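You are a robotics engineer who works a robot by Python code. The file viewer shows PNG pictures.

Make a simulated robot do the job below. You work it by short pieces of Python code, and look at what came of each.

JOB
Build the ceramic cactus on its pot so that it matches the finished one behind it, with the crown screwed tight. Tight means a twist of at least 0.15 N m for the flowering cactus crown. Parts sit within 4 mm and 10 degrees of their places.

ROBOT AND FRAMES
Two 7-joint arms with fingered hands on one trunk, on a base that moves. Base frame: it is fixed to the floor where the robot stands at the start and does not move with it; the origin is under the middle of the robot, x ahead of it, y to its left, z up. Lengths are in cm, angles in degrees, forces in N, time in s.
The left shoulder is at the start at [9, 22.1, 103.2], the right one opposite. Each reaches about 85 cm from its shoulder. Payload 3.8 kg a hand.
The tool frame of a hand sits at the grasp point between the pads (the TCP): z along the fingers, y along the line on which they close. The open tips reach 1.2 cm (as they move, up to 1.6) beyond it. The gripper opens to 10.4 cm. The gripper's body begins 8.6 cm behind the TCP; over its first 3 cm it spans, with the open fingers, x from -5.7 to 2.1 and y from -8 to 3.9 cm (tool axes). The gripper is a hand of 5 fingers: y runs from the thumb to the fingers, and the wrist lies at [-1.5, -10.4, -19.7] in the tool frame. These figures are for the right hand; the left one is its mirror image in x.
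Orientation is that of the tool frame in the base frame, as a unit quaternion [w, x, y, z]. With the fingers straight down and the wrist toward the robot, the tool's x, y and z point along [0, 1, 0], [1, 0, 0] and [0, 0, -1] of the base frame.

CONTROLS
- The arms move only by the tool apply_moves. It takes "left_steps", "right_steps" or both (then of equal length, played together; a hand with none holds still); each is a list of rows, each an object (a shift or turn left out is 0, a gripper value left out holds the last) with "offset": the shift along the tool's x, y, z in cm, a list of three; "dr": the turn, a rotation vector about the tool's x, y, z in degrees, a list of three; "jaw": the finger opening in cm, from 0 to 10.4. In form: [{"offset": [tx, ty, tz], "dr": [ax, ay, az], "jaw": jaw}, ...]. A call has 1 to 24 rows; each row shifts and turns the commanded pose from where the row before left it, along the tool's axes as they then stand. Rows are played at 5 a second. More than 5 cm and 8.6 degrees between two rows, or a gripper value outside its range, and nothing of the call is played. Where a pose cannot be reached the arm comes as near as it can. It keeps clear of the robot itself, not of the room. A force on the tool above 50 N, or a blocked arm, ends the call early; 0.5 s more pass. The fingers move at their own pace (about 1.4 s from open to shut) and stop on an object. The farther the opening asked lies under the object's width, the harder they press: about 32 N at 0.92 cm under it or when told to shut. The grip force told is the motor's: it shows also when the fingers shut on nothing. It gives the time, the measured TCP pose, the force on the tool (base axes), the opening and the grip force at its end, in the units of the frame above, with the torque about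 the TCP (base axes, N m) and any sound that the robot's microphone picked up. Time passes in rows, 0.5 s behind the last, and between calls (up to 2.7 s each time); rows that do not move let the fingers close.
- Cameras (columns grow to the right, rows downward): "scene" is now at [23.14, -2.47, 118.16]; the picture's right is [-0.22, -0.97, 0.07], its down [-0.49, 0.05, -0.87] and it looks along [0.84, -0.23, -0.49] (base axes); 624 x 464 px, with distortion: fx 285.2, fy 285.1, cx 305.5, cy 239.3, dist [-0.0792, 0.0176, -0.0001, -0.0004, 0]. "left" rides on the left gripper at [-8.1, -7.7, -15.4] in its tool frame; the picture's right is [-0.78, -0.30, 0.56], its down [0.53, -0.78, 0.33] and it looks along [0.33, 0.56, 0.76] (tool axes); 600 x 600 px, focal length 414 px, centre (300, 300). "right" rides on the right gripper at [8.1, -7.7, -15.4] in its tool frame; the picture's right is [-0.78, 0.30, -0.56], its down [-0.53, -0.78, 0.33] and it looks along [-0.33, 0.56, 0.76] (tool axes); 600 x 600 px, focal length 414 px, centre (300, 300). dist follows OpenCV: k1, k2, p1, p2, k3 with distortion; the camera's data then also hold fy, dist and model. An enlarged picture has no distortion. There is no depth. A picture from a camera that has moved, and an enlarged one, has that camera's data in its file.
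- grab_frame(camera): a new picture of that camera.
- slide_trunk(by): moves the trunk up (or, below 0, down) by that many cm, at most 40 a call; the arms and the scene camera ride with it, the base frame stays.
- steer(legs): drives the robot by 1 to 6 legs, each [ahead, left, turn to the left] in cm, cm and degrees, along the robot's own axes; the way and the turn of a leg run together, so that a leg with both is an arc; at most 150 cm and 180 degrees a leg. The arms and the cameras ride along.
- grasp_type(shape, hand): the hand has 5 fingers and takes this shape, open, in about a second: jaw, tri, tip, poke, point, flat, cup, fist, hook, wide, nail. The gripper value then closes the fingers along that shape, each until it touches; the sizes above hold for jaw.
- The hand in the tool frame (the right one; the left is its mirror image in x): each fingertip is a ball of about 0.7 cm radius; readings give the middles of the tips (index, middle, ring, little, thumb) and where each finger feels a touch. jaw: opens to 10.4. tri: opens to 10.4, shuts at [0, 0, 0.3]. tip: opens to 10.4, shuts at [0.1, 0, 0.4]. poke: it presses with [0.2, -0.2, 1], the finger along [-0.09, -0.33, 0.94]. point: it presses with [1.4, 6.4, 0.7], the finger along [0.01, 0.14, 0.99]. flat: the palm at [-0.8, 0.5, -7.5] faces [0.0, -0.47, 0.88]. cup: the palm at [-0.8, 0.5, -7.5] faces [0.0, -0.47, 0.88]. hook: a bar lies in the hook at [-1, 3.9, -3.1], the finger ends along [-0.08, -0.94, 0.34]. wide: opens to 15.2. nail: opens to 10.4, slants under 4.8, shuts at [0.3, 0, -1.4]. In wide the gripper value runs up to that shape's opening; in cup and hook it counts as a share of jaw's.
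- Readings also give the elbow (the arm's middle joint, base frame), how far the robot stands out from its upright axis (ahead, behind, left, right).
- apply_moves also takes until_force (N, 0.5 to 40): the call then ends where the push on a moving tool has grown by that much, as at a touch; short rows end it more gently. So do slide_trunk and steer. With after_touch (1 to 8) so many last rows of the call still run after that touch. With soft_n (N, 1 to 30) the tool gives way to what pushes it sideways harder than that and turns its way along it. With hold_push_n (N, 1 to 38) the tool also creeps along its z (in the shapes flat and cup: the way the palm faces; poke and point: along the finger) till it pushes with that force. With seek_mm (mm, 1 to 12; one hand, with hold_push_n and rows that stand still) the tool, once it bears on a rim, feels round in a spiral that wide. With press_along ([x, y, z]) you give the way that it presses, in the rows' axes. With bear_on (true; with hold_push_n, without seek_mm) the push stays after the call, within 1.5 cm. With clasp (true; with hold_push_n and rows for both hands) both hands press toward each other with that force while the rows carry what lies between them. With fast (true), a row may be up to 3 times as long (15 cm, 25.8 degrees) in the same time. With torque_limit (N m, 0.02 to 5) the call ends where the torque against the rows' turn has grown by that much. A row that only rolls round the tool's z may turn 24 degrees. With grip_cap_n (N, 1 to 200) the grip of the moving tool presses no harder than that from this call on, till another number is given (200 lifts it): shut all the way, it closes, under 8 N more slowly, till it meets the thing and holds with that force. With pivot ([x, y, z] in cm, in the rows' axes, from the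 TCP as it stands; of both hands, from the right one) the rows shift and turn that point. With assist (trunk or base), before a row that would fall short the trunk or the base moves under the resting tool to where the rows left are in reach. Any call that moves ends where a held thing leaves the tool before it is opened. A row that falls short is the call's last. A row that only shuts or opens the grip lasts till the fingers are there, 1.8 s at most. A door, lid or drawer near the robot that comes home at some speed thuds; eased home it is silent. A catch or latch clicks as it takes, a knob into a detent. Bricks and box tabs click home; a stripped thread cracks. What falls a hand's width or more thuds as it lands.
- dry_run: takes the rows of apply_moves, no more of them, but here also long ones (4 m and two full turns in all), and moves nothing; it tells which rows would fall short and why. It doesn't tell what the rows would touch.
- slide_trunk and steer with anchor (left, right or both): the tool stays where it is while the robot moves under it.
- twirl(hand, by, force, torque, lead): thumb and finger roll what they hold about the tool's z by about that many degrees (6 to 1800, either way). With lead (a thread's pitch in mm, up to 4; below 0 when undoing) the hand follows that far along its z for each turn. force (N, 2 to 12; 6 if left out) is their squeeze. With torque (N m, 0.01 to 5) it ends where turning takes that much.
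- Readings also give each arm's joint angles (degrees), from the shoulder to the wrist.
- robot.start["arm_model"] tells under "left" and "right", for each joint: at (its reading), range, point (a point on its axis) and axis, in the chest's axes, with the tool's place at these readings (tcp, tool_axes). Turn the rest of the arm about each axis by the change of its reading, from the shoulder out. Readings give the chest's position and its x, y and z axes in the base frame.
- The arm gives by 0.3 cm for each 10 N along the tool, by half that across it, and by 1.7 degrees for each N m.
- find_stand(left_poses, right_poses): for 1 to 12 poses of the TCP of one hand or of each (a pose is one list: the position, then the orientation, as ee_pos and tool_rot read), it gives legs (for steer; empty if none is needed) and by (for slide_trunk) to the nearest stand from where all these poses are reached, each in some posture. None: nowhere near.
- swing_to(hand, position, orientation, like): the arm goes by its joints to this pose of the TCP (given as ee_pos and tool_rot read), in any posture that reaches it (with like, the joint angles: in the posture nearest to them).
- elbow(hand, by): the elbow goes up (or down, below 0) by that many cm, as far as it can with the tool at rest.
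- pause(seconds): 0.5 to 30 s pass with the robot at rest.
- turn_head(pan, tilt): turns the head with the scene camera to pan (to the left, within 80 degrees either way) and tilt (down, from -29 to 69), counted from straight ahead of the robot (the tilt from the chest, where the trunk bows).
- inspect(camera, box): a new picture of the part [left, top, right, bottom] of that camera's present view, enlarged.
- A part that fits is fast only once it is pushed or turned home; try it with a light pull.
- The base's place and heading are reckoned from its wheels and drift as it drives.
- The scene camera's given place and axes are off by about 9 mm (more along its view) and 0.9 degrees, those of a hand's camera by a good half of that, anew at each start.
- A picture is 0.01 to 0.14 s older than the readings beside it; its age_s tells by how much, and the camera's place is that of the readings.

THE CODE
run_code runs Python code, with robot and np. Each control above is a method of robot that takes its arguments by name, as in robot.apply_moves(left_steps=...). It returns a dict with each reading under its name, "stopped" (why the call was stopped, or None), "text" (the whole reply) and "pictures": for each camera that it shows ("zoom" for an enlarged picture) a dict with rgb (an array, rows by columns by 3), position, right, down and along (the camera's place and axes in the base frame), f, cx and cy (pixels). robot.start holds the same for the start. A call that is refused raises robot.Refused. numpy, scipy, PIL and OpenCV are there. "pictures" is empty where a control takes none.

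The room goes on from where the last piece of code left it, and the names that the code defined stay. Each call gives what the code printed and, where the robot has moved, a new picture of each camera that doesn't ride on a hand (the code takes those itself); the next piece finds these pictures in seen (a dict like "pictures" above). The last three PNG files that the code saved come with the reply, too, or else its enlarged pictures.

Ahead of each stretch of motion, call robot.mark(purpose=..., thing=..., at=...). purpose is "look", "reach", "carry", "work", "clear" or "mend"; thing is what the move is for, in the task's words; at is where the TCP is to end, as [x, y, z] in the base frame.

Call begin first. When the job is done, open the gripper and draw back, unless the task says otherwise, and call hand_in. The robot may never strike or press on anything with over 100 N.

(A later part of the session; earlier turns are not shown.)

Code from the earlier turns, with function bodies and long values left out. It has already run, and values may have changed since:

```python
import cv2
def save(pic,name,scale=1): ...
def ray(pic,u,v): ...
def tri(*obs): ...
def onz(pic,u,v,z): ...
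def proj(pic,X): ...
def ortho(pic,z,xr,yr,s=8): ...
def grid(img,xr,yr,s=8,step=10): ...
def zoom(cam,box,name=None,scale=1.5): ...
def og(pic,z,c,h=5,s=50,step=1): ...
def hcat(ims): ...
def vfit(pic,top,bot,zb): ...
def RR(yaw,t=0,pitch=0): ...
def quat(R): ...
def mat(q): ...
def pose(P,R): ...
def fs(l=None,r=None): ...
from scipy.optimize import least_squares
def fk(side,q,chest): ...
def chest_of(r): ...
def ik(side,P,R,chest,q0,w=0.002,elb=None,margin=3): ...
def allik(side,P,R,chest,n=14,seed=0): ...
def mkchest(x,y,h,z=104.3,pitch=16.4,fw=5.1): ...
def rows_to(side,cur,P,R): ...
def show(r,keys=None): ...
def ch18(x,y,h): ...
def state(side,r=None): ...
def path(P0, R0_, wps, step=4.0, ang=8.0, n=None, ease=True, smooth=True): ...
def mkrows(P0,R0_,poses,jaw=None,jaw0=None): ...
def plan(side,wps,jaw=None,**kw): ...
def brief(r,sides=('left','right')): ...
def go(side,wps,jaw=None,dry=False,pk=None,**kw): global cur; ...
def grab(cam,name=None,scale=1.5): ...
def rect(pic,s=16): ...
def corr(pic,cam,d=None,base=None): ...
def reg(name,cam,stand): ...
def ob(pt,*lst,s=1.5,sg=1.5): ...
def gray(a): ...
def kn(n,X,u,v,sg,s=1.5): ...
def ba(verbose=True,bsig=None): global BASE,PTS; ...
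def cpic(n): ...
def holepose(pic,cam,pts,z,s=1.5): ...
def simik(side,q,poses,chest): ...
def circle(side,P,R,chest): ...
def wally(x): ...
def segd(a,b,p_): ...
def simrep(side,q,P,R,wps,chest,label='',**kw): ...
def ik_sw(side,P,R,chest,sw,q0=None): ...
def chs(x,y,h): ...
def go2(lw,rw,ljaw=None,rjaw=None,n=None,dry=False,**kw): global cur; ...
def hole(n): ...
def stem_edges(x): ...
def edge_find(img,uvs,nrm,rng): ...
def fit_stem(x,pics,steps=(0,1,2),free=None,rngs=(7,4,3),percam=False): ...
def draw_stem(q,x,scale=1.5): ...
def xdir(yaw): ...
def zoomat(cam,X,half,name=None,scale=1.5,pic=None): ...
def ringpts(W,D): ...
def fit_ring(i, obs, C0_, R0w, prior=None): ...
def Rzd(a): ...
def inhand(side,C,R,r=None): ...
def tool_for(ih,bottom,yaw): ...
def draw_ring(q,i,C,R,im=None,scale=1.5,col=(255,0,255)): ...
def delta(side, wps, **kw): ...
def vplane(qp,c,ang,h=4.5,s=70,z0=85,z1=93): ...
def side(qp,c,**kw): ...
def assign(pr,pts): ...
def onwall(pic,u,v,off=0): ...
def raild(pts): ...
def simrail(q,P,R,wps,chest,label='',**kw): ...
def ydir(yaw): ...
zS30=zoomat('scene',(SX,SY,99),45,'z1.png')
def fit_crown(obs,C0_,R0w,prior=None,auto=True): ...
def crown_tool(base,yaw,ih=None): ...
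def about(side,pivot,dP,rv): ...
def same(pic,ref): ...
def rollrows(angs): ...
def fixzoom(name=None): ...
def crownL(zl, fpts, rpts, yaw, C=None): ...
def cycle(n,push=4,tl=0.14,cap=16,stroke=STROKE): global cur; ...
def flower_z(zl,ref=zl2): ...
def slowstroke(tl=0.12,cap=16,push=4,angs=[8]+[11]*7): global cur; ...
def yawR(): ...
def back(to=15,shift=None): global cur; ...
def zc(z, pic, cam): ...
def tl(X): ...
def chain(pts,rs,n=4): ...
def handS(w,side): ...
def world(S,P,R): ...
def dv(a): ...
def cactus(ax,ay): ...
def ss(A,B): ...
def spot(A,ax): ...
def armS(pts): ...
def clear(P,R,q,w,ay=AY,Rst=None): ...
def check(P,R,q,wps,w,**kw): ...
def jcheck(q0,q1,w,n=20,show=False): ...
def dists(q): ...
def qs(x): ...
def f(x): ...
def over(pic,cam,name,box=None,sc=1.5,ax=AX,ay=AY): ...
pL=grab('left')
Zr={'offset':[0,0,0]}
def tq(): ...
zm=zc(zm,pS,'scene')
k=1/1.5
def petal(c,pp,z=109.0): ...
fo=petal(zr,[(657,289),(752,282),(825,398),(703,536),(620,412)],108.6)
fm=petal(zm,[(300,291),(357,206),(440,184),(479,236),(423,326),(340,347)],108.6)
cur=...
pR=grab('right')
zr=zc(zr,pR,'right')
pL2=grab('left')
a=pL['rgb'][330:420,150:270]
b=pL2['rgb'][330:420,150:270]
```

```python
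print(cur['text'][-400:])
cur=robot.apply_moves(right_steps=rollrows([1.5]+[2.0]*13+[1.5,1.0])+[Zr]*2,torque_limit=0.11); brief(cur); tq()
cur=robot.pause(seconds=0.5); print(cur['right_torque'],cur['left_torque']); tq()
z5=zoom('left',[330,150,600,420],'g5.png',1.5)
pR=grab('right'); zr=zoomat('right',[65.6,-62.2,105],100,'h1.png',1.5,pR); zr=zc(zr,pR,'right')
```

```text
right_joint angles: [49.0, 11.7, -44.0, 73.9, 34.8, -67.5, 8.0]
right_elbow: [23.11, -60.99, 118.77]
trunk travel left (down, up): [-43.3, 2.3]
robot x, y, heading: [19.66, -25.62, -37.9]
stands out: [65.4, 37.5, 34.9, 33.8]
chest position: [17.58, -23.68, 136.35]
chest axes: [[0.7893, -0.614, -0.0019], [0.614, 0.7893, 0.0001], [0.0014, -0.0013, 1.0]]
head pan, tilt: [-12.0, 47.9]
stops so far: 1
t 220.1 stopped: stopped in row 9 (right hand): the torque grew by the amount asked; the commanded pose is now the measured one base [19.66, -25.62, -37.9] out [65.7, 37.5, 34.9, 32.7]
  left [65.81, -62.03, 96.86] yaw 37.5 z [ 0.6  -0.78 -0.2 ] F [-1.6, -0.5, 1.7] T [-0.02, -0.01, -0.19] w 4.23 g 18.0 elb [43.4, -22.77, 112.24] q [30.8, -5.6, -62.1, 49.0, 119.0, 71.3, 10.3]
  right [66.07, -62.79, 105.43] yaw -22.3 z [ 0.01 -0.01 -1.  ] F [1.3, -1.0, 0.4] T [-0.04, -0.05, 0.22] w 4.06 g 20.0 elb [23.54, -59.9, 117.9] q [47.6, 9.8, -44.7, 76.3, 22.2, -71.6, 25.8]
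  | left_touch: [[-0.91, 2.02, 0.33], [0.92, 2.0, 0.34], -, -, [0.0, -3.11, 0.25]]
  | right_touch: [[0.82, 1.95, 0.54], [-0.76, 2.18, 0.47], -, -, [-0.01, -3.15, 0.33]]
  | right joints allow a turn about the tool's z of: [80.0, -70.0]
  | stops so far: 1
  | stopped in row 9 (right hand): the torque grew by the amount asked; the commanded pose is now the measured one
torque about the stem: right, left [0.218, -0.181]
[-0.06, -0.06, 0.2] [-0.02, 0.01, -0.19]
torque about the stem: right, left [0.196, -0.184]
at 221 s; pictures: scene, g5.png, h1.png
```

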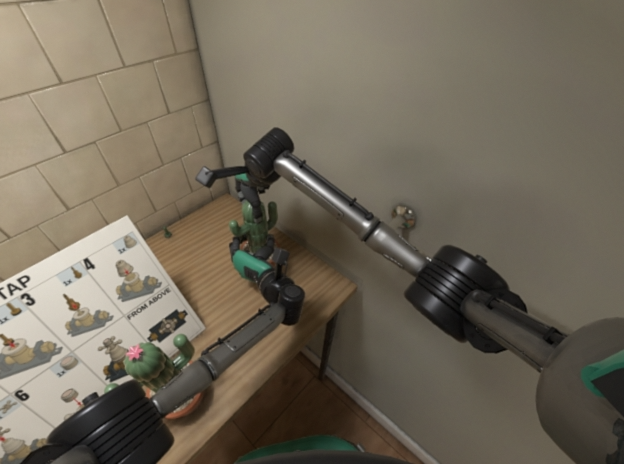

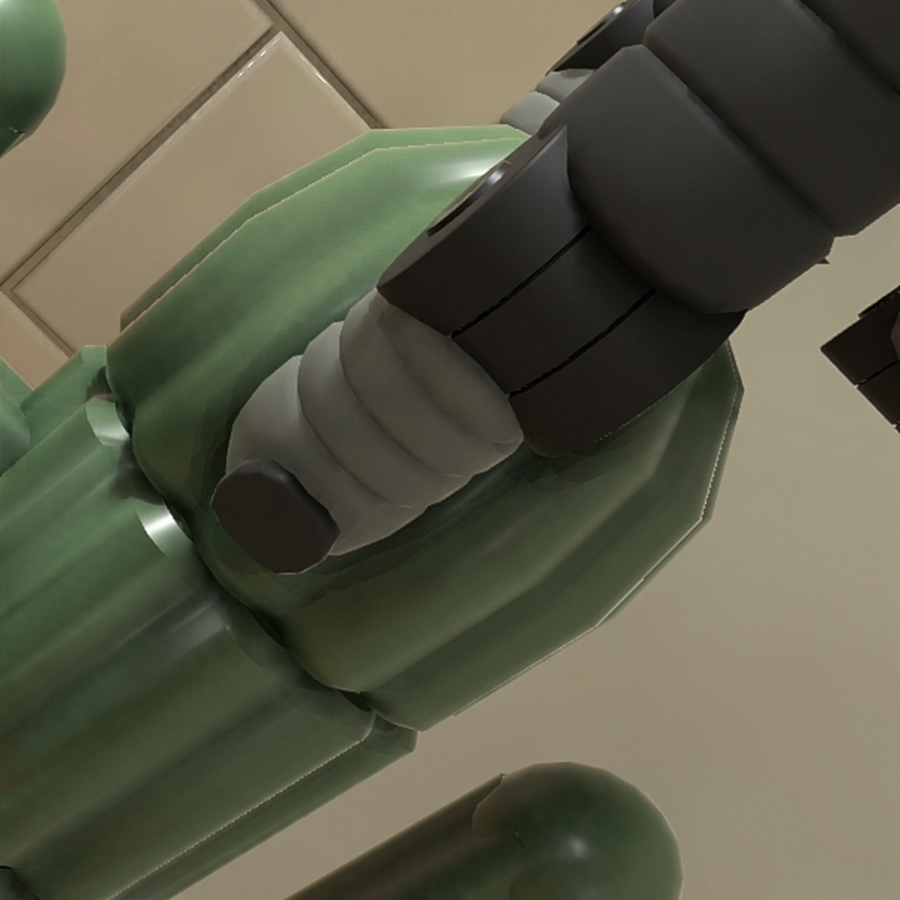

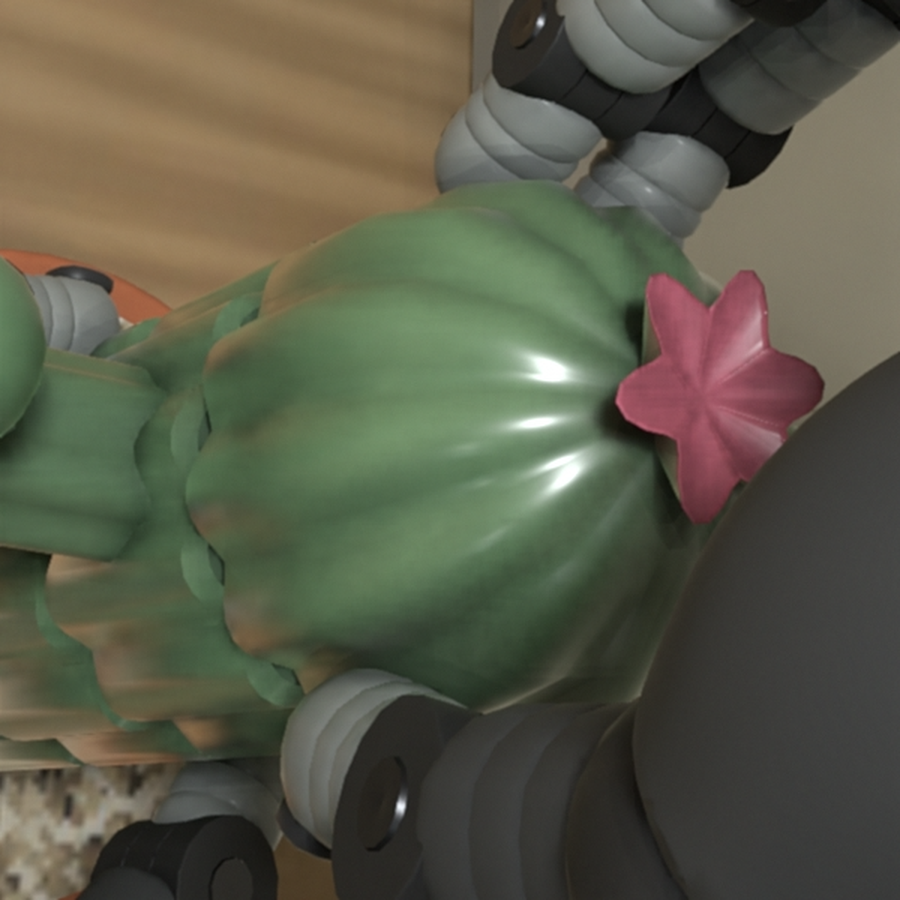

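```python
cur=robot.apply_moves(right_steps=rollrows([1.0]*13)+[Zr]*2,torque_limit=0.15); brief(cur); tq()
cur=robot.pause(seconds=0.5); print(cur['right_torque'],cur['left_torque']); tq()
z6=zoom('left',[330,150,600,420],'g6.png',1.5)
pR=grab('right'); zr=zoomat('right',[65.6,-62.2,105],100,'h1.png',1.5,pR); zr=zc(zr,pR,'right')
```

```text
t 226.2 stopped: None base [19.66, -25.62, -37.9] out [65.6, 37.5, 34.9, 31.3]
  left [65.78, -62.04, 96.88] yaw 37.3 z [ 0.59 -0.78 -0.19] F [-0.9, -0.2, 1.0] T [-0.02, -0.05, -0.28] w 4.23 g 18.2 elb [43.4, -22.77, 112.24] q [30.7, -5.6, -62.1, 49.1, 119.0, 71.2, 10.2]
  right [66.12, -63.0, 105.51] yaw -35.2 z [ 0.01 -0.01 -1.  ] F [2.0, 0.2, 2.3] T [-0.11, -0.15, 0.34] w 3.92 g 19.9 elb [24.15, -58.58, 117.89] q [47.2, 7.0, -44.9, 75.9, 13.0, -76.8, 39.2]
  | left_mean force: [-0.77, -0.38, 2.18]
  | left_touch: [[-0.97, 1.95, 0.36], [0.95, 1.96, 0.41], -, -, [-0.02, -3.08, 0.33]]
  | right_mean force: [1.92, 0.5, 2.61]
  | right_touch: [[0.65, 2.06, 0.45], [-0.72, 2.09, 0.59], -, -, [-0.04, -3.07, 0.29]]
  | right joints allow a turn about the tool's z of: [70.0, -90.0]
  | stops so far: 1
torque about the stem: right, left [0.349, -0.276]
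[-0.14, -0.18, 0.34] [0.0, -0.06, -0.27]
torque about the stem: right, left [0.348, -0.268]
at 227 s; pictures: scene, g6.png, h1.png
```

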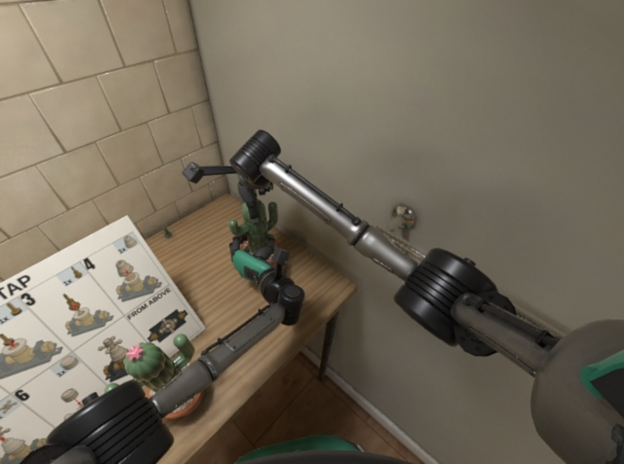

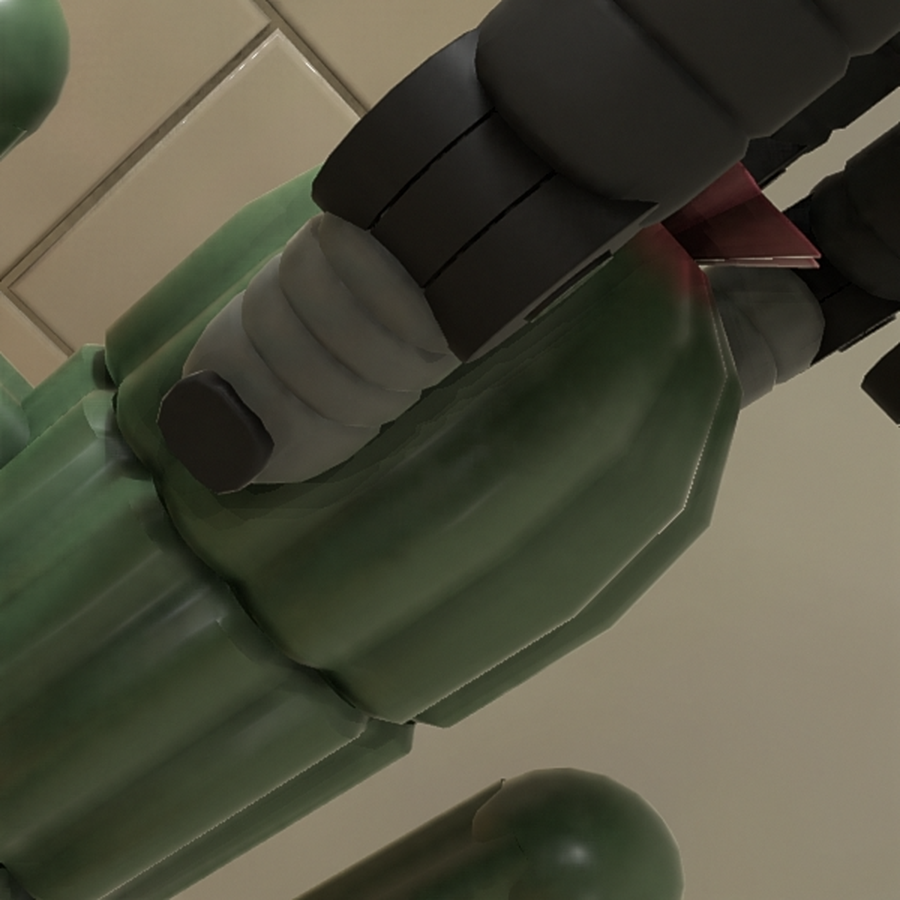

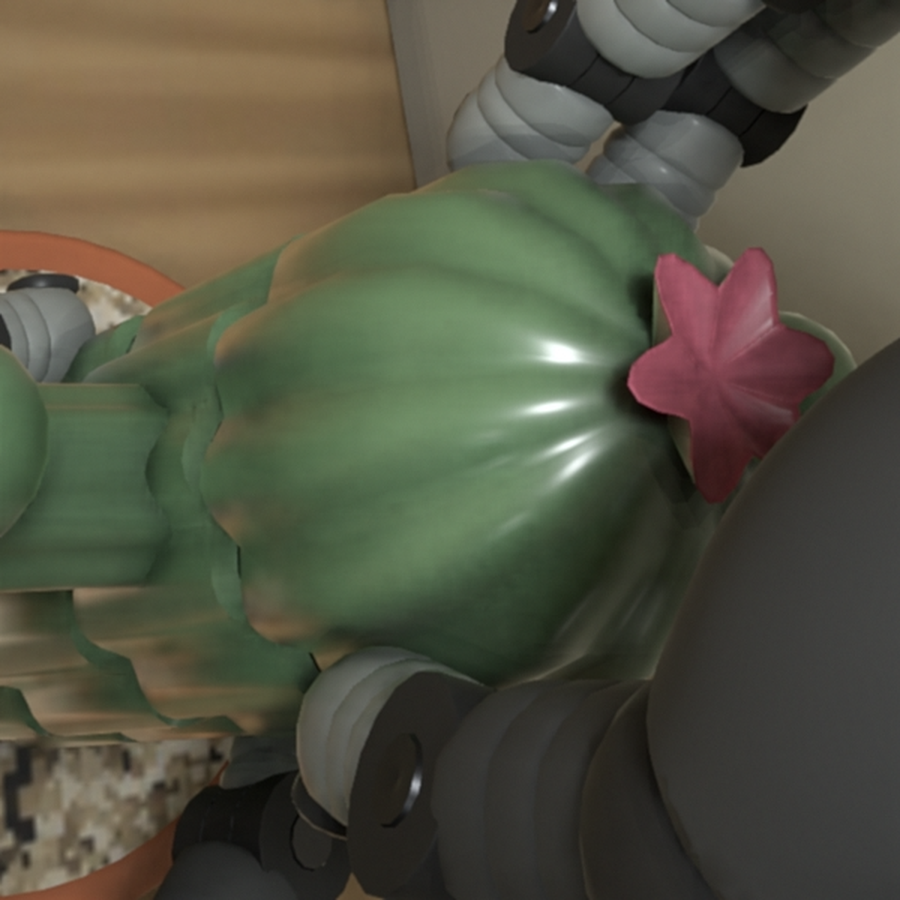

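```python
CH=chest_of(cur); Pr,Rr=state('right'); qr=np.array(cur['right_joint angles'])
WR=[(Pr+[0,0,6.5],Rr),(Pr+[-1.0,1.5,13],Rr)]
o=simik('right',qr,path(Pr,Rr,WR,step=2.5),CH)
for a in o: print(a[0].round(0),'%.2f'%a[1],a[2][3].round(1),a[2][5].round(1))
simrep('right',qr,Pr,Rr,WR,CH)
go('right',WR,dry=True)
```

```text
[ 48.   7. -44.  77.  14. -78.  39.] 0.00 [ 24.5 -59.  118.4] [ 56.5 -58.  126.3]
[ 50.   7. -44.  78.  15. -81.  38.] 0.00 [ 25.  -59.3 119.1] [ 56.5 -58.  128.5]
[ 52.   7. -43.  79.  15. -84.  38.] 0.00 [ 25.4 -59.5 119.8] [ 56.4 -57.9 130.7]
[ 53.   6. -42.  80.  16. -87.  38.] 0.00 [ 25.8 -59.7 120.5] [ 56.3 -57.7 132.9]
[ 55.   6. -42.  82.  17. -90.  38.] 0.00 [ 26.2 -59.9 121.2] [ 56.  -57.2 135. ]
[ 56.   6. -41.  83.  17. -93.  38.] 0.00 [ 26.7 -60.  121.9] [ 55.6 -56.7 137.1]
[ 57.   6. -41.  84.  18. -94.  38.] 0.00 [ 26.9 -60.  122.2] [ 55.5 -56.5 138.1]
 n 5 maxerr 0.00 q [ 57.   6. -41.  84.  18. -94.  38.] elb [ 27. -60. 122.] elbow-wall 15.0 wrist-wall 18.4 forearm-stem 24.7 arm-model 33.6 minElbZ 119 j6min -94
5 every row is in reach
right fingertips at the last pose, as now bent (base frame): [[67.6, -62.1, 118.1], [66.6, -63.5, 118.1], [63.2, -63.1, 125.1], [62.4, -63.9, 125.6], [62.2, -59.2, 118.1]]
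at 227 s; pictures: scene
```

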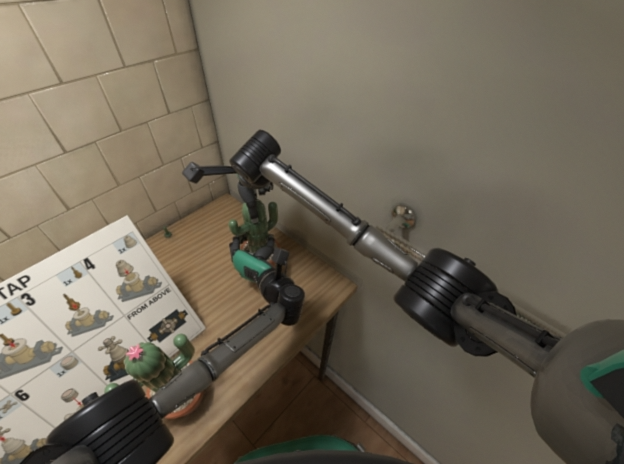

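```python
robot.mark(purpose='clear',thing='flowering cactus crown',at=[float(v) for v in WR[-1][0]])
rows=[{'jaw':7.2}]+plan('right',WR,step=2.6)
cur=robot.apply_moves(right_steps=rows); brief(cur)
CH=chest_of(cur); Pl,Rl=state('left'); ql=np.array(cur['left_joint angles']); yl=np.degrees(np.arctan2(Rl[1,1],Rl[0,1])); bk=dv(yl+90)
AX=np.array([65.7,-62.6])
clear.__defaults__=(87.0,None)
WL=[(Pl+bk*7,Rl),(Pl+bk*10.5+[0,0,2],Rl),(Pl+bk*12+[0,0,9],Rl)]
check(Pl,Rl,ql,WL,7.6,step=2.0)
go('left',WL,dry=True,pk=dict(step=2.0))
pL=grab('left','d_L.png',1.5)
```

```text
t 229.8 stopped: None base [19.66, -25.62, -37.9] out [65.1, 37.5, 34.9, 31.6]
  left [65.78, -62.04, 96.88] yaw 37.6 z [ 0.6  -0.78 -0.19] F [-0.2, 0.4, 1.2] T [0.0, 0.02, -0.13] w 4.22 g 18.2 elb [43.4, -22.96, 112.49] q [30.8, -5.9, -62.0, 48.6, 118.9, 71.4, 10.5]
  right [65.24, -61.4, 118.5] yaw -35.9 z [ 0.01 -0.01 -1.  ] F [-0.5, -0.7, -0.1] T [-0.01, 0.0, 0.02] w 7.35 g 0.1 elb [26.55, -61.46, 123.52] q [60.1, 8.2, -45.8, 83.3, 22.1, -92.8, 41.9]
  | left_touch: [[-0.82, 1.94, 0.46], [0.83, 1.97, 0.39], -, -, [0.07, -3.06, 0.3]]
  | right joints allow a turn about the tool's z of: [80.0, -100.0]
  | stops so far: 1
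n 11 err 0.00 q [ 15.  13. -63.  99. 119.  87. -11.] elb [ 44. -11. 109.] wr [ 38. -43. 108.] sh-wr 44.8
    {'stem': (np.float64(0.81), 'thumb', 0), 'short': (np.float64(1.57), 'index', 0), 'long': (np.float64(2.21), 'thumb', 0), 'pot': (np.float64(1.81), 'little', 0), 'model': (np.float64(3.34), 'arm', 0), 'sign': (np.float64(7.39), 'middle', 5), 'right': (np.float64(11.69), 'cam', 10), 'table': (np.float64(6.68), 'little', 0)}
11 every row is in reach
left fingertips at the last pose, as now bent (base frame): [[60.8, -51.5, 106.5], [60.5, -51.3, 104.9], [53.9, -47.4, 104.6], [53.4, -46.9, 103.5], [55.9, -55.1, 105.7]]
at 230 s; pictures: scene, d_L.png
```

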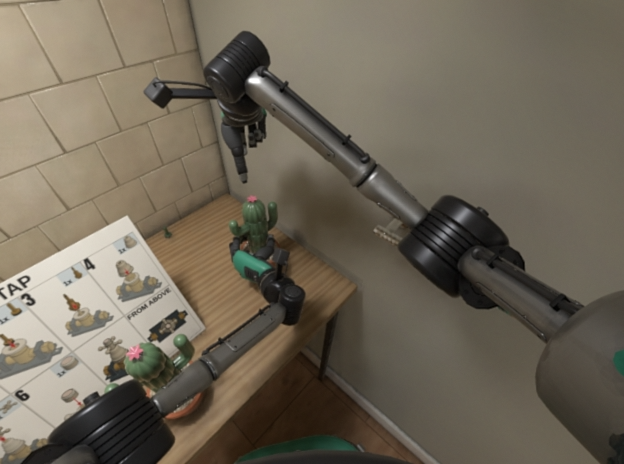

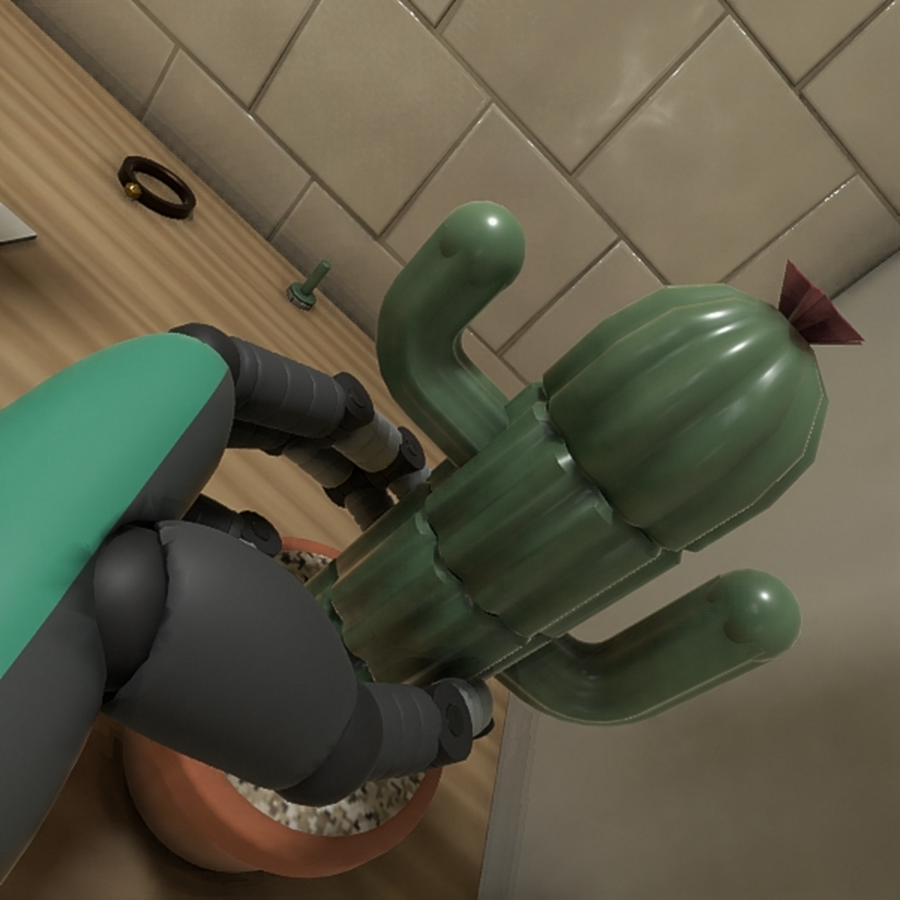

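```python
robot.mark(purpose='clear',thing='cactus middle ring',at=[float(v) for v in WL[-1][0]])
rows=[{'jaw':7.8}]+plan('left',WL,step=2.0)
cur=robot.apply_moves(left_steps=rows); brief(cur)
pL=grab('left','d_L.png',1.5); pR=grab('right'); pS=grab('scene')
zS=zoomat('scene',[65.7,-62.3,98.5],45,'d_S.png',1.5,pS); zm=zoomat('scene',[53.8,-28.7,100],62,'d_M.png',1.5,pS)
```

```text
t 233.6 stopped: None base [19.66, -25.62, -37.9] out [65.1, 37.5, 34.9, 31.5]
  left [58.4, -52.79, 105.89] yaw 37.8 z [ 0.6  -0.78 -0.19] F [-0.5, 0.1, 0.6] T [-0.01, -0.05, 0.01] w 7.76 g 0.1 elb [44.62, -11.24, 108.92] q [17.6, 13.9, -65.3, 98.7, 120.8, 89.2, -10.4]
  right [65.29, -61.36, 118.41] yaw -35.8 z [ 0.01 -0.01 -1.  ] F [1.0, -0.8, -0.9] T [-0.03, -0.01, 0.03] w 7.35 g 0.0 elb [26.55, -61.46, 123.52] q [60.1, 8.2, -45.7, 83.3, 22.2, -92.8, 41.8]
  | left joints allow a turn about the tool's z of: [180.0, -80.0]
  | stops so far: 1
at 234 s; pictures: scene, d_L.png, d_S.png, d_M.png
```

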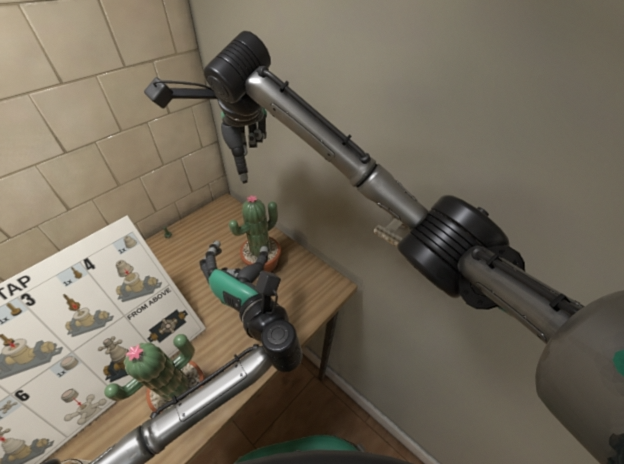

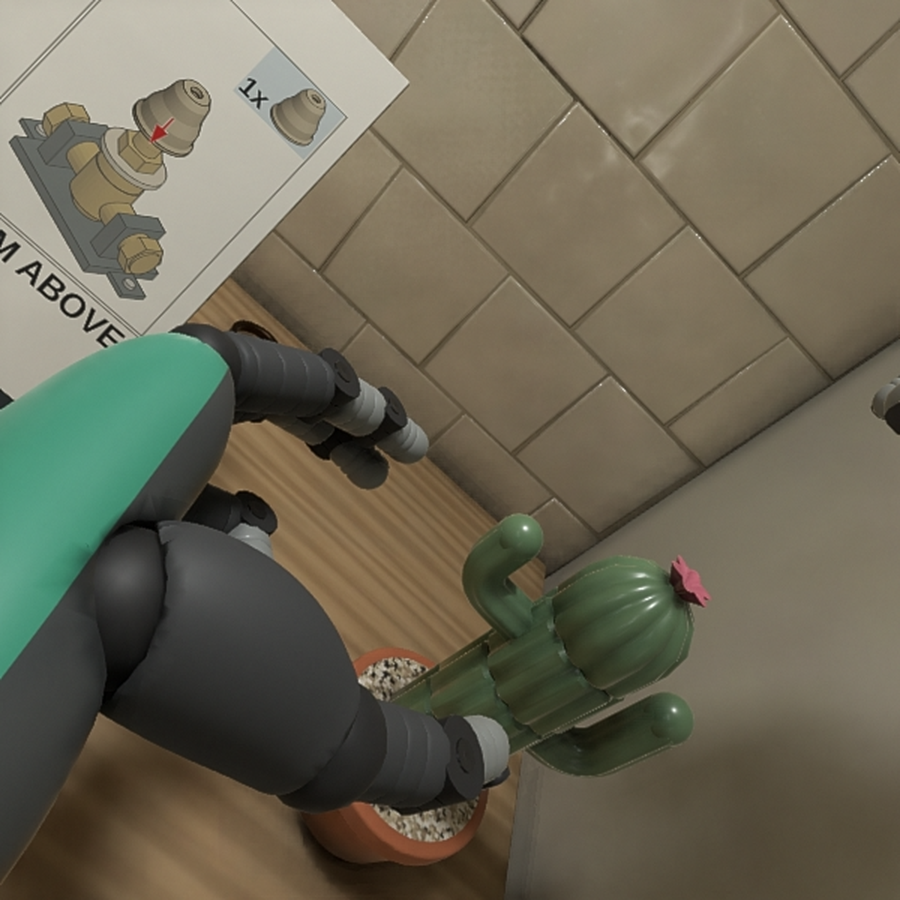

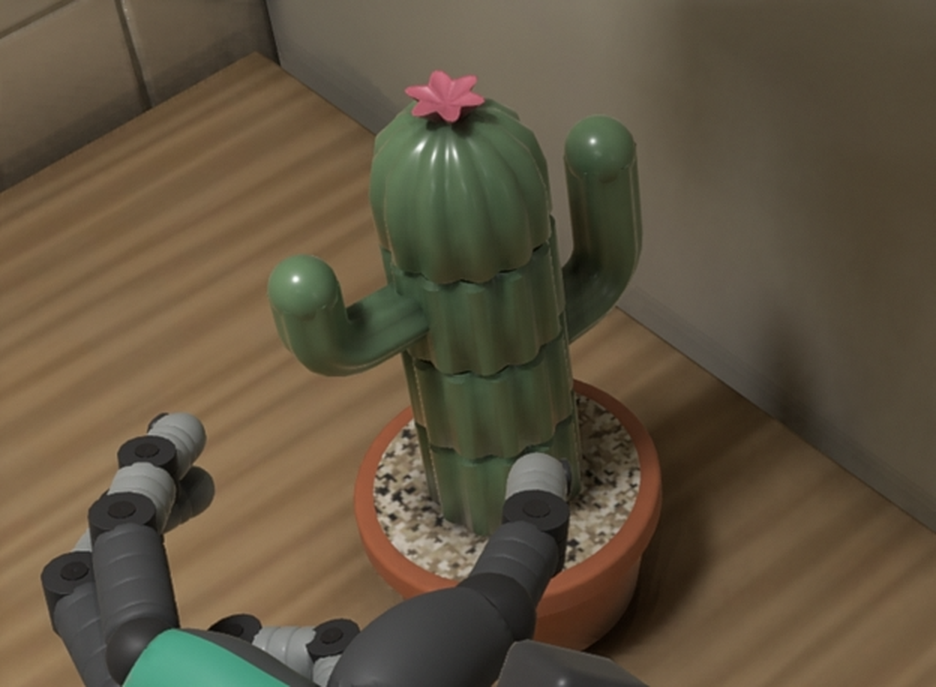

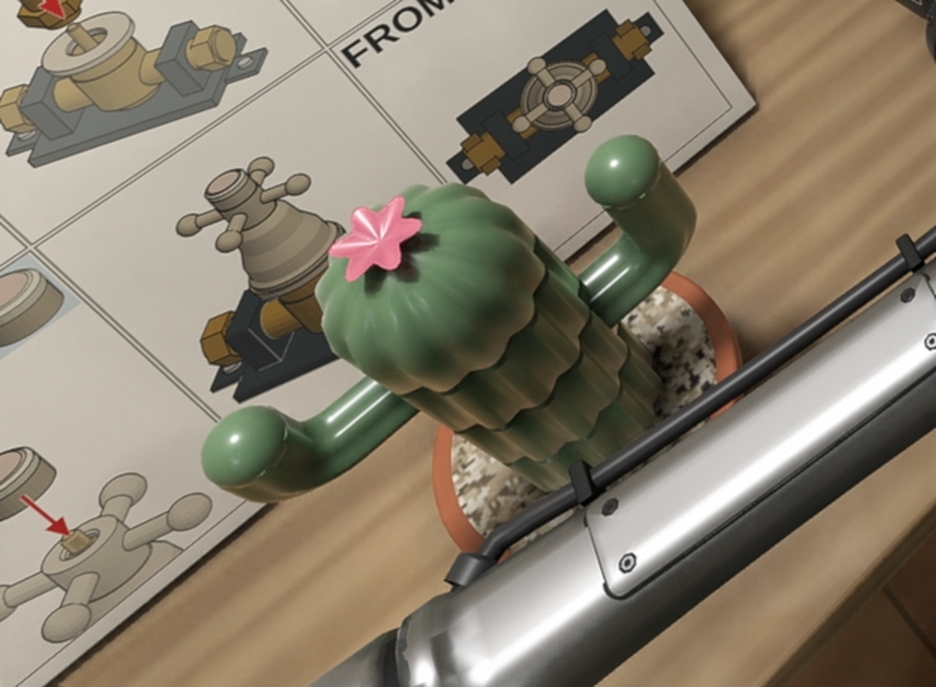

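```python
zl=zoomat('left',[65.7,-62.6,103],95,'j0.png',1.5,pL); zl=zc(zl,pL,'left')
zr=zoomat('right',[65.7,-62.0,103],110,'j1.png',1.5,pR); zr=zc(zr,pR,'right')
zs=zc(zS,pS,'scene'); zmm=zc(zm,pS,'scene')
a=zoom('scene',[201,178,307,256]); save(np.vstack([zS30['rgb'],a['rgb']]),'j2.png',1.3)
def yawof(c,sb,lb,fl):
    s_=onz(c,sb[0]*k,sb[1]*k,104.3); l_=onz(c,lb[0]*k,lb[1]*k,103.0); f_=onz(c,fl[0]*k,fl[1]*k,108.5)
    an=lambda d:round(float(np.degrees(np.arctan2(d[1],d[0]))),1)
    print('short',s_.round(2),an(s_-f_),round(float(np.hypot(*(s_-f_)[:2])),2),'long',l_.round(2),an(l_-f_),round(float(np.hypot(*(l_-f_)[:2])),2),'flower',f_.round(2),'line',an(s_-l_))
yawof(zs,(303,288),(600,148),(445,96)); yawof(zmm,(242,446),(621,171),(376,238))
```

```text
short [ 66.5  -57.26 104.3 ] 81.6 5.58 long [ 65.49 -68.35 103.  ] -92.0 5.57 flower [ 65.68 -62.78 108.5 ] line 84.8
short [ 53.65 -23.08 104.3 ] 87.9 5.67 long [ 53.27 -34.33 103.  ] -91.7 5.58 flower [ 53.44 -28.74 108.5 ] line 88.1
at 234 s; pictures: j0.png, j1.png, j2.png
```

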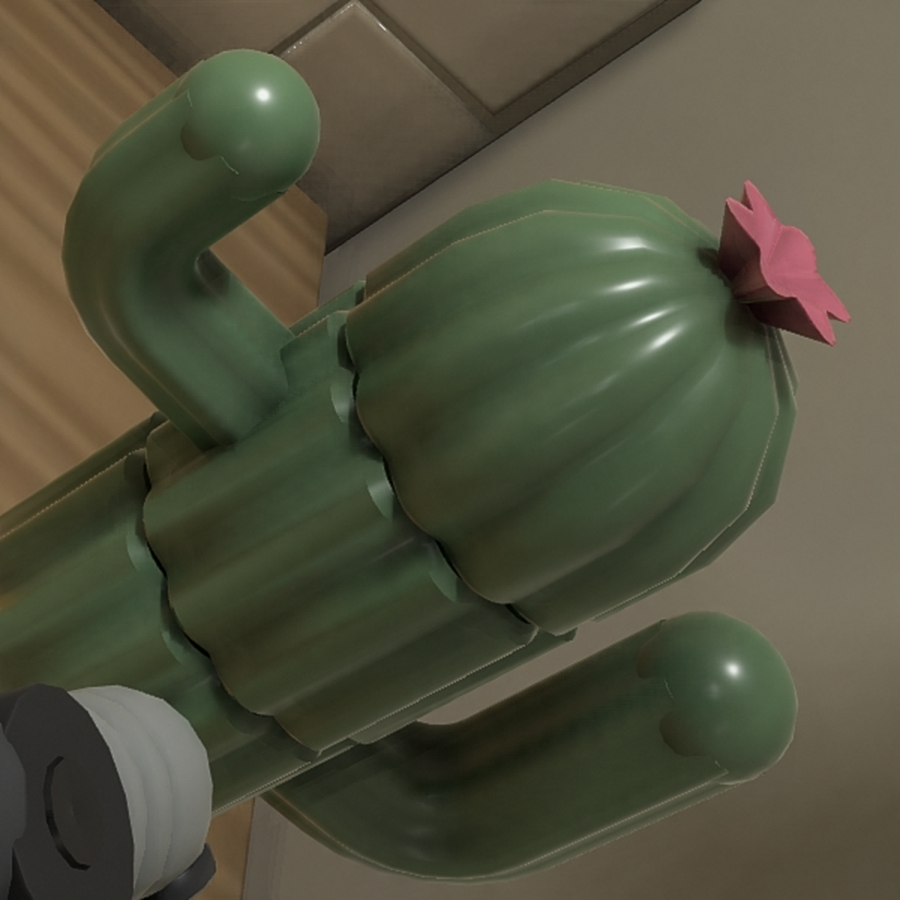

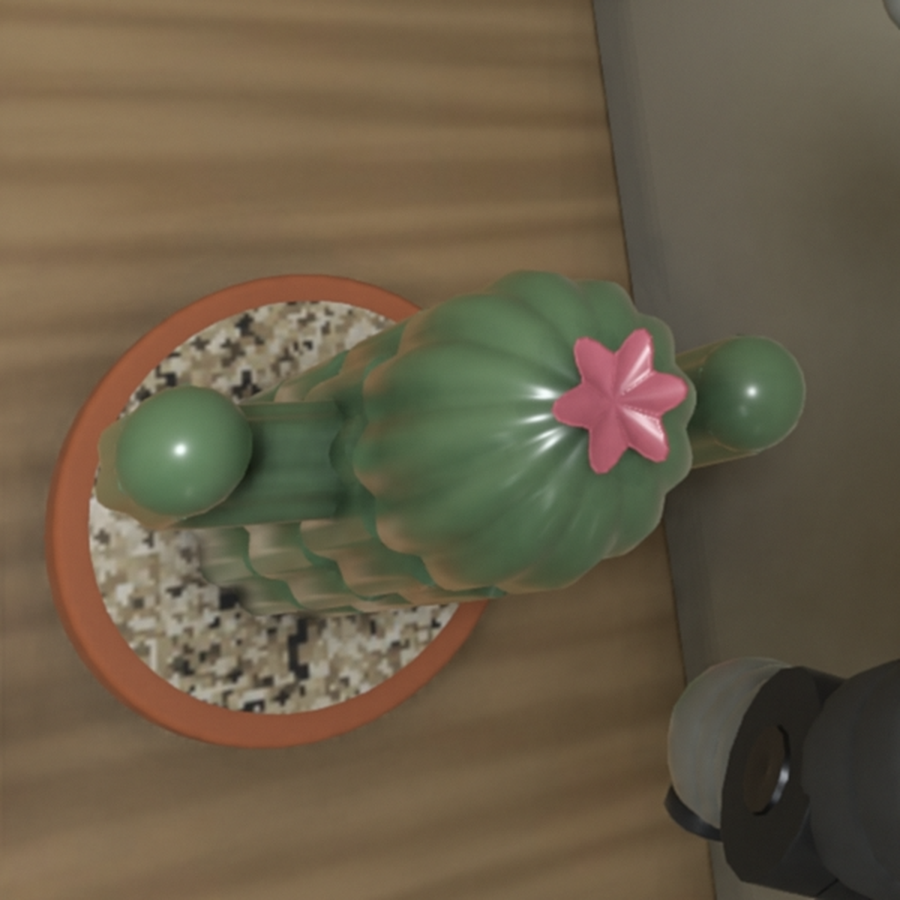

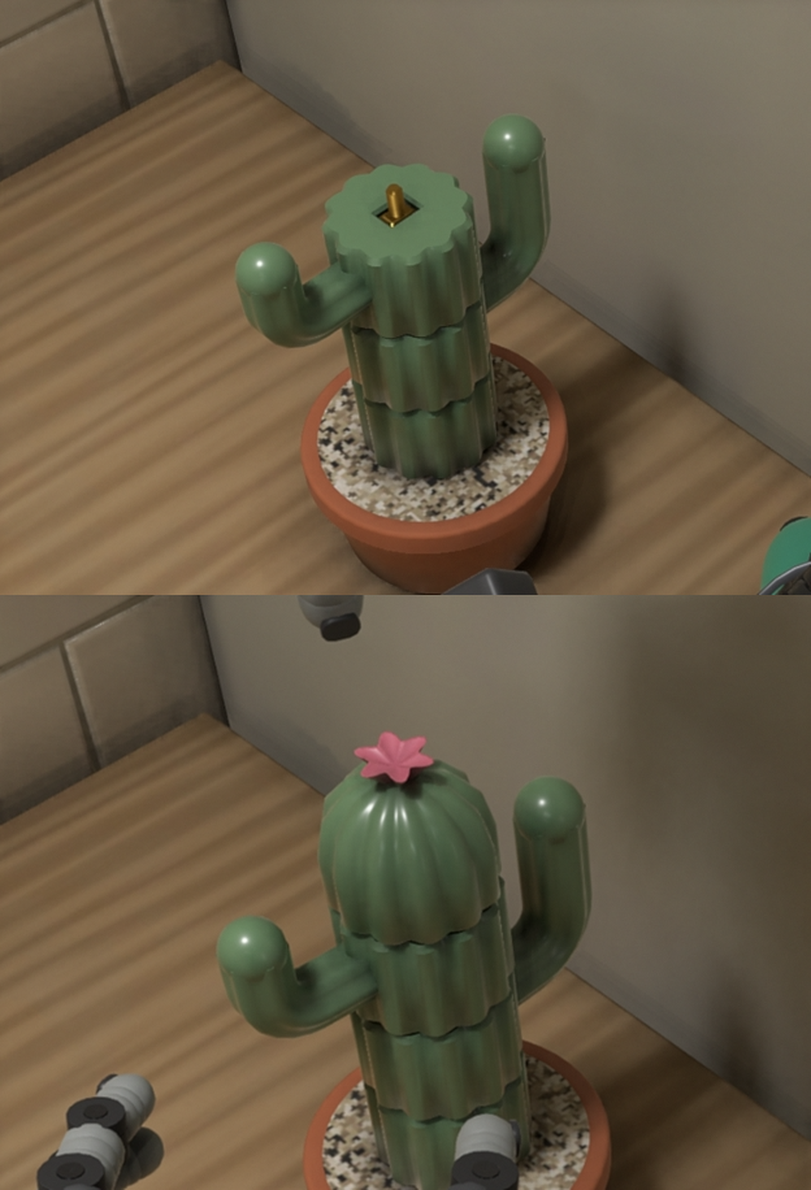

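```python
sb,e1=tri((zs,303*k,288*k),(zl,245*k,124*k),(zr,184*k,451*k))
lb,e2=tri((zs,600*k,148*k),(zl,714*k,696*k),(zr,748*k,393*k))
fl,e3=tri((zs,445*k,96*k),(zl,790*k,264*k),(zr,620*k,401*k))
an=lambda d:round(float(np.degrees(np.arctan2(d[1],d[0]))),1)
print(sb.round(2),e1,lb.round(2),e2,fl.round(2),e3); print('short',an(sb-fl),'long',an(lb-fl))
s_=onz(zr,184*k,451*k,104.3); l_=onz(zr,748*k,393*k,103.0); f_=onz(zr,620*k,401*k,108.5); print('right camera alone',an(s_-f_),an(l_-f_),f_.round(2))
# pot heading from the gravel pattern, against the picture taken before the crown went on
def top(c,ax,z=91.3,n=200):
    g=np.linspace(-5,5,n); X,Y=np.meshgrid(g,g); uv=proj(c,np.c_[ax[0]+X.ravel(),ax[1]+Y.ravel(),np.full(n*n,z)]).astype(np.float32)
    return cv2.remap(c['rgb'],uv[:,0].reshape(n,n),uv[:,1].reshape(n,n),cv2.INTER_LINEAR)
def polar(c,ax,z=91.3):
    r_=np.linspace(3.2,4.3,24); th=np.radians(np.arange(0,360,0.5)); Rr_,T=np.meshgrid(r_,th,indexing='ij')
    uv=proj(c,np.c_[ax[0]+(Rr_*np.cos(T)).ravel(),ax[1]+(Rr_*np.sin(T)).ravel(),np.full(Rr_.size,z)]).astype(np.float32)
    return cv2.remap(c['rgb'],uv[:,0].reshape(Rr_.shape),uv[:,1].reshape(Rr_.shape),cv2.INTER_LINEAR)
t0=top(corr(zS30,'scene'),(65.8,-62.6)); t1=top(zr,(65.7,-62.6))
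save(np.hstack([t0,t1])[::-1],'j3.png',3)
```

```text
[ 66.49 -57.23 104.29] [0.03, 0.03, 0.01] [ 65.61 -68.39 102.83] [0.07, 0.04, 0.03] [ 65.69 -62.79 108.47] [0.02, 0.02, 0.02]
short 81.8 long -90.9
right camera alone 81.9 -91.0 [ 65.69 -62.75 108.5 ]
at 234 s; pictures: j3.png
```

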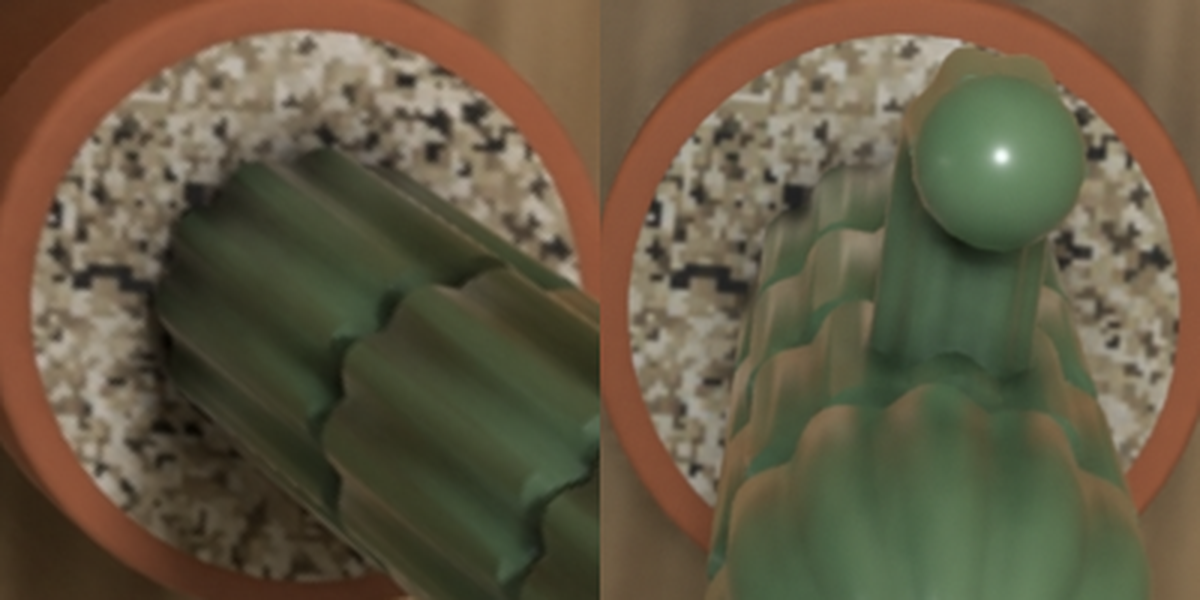

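Request:
hand_in()

```text
Handed in.
```

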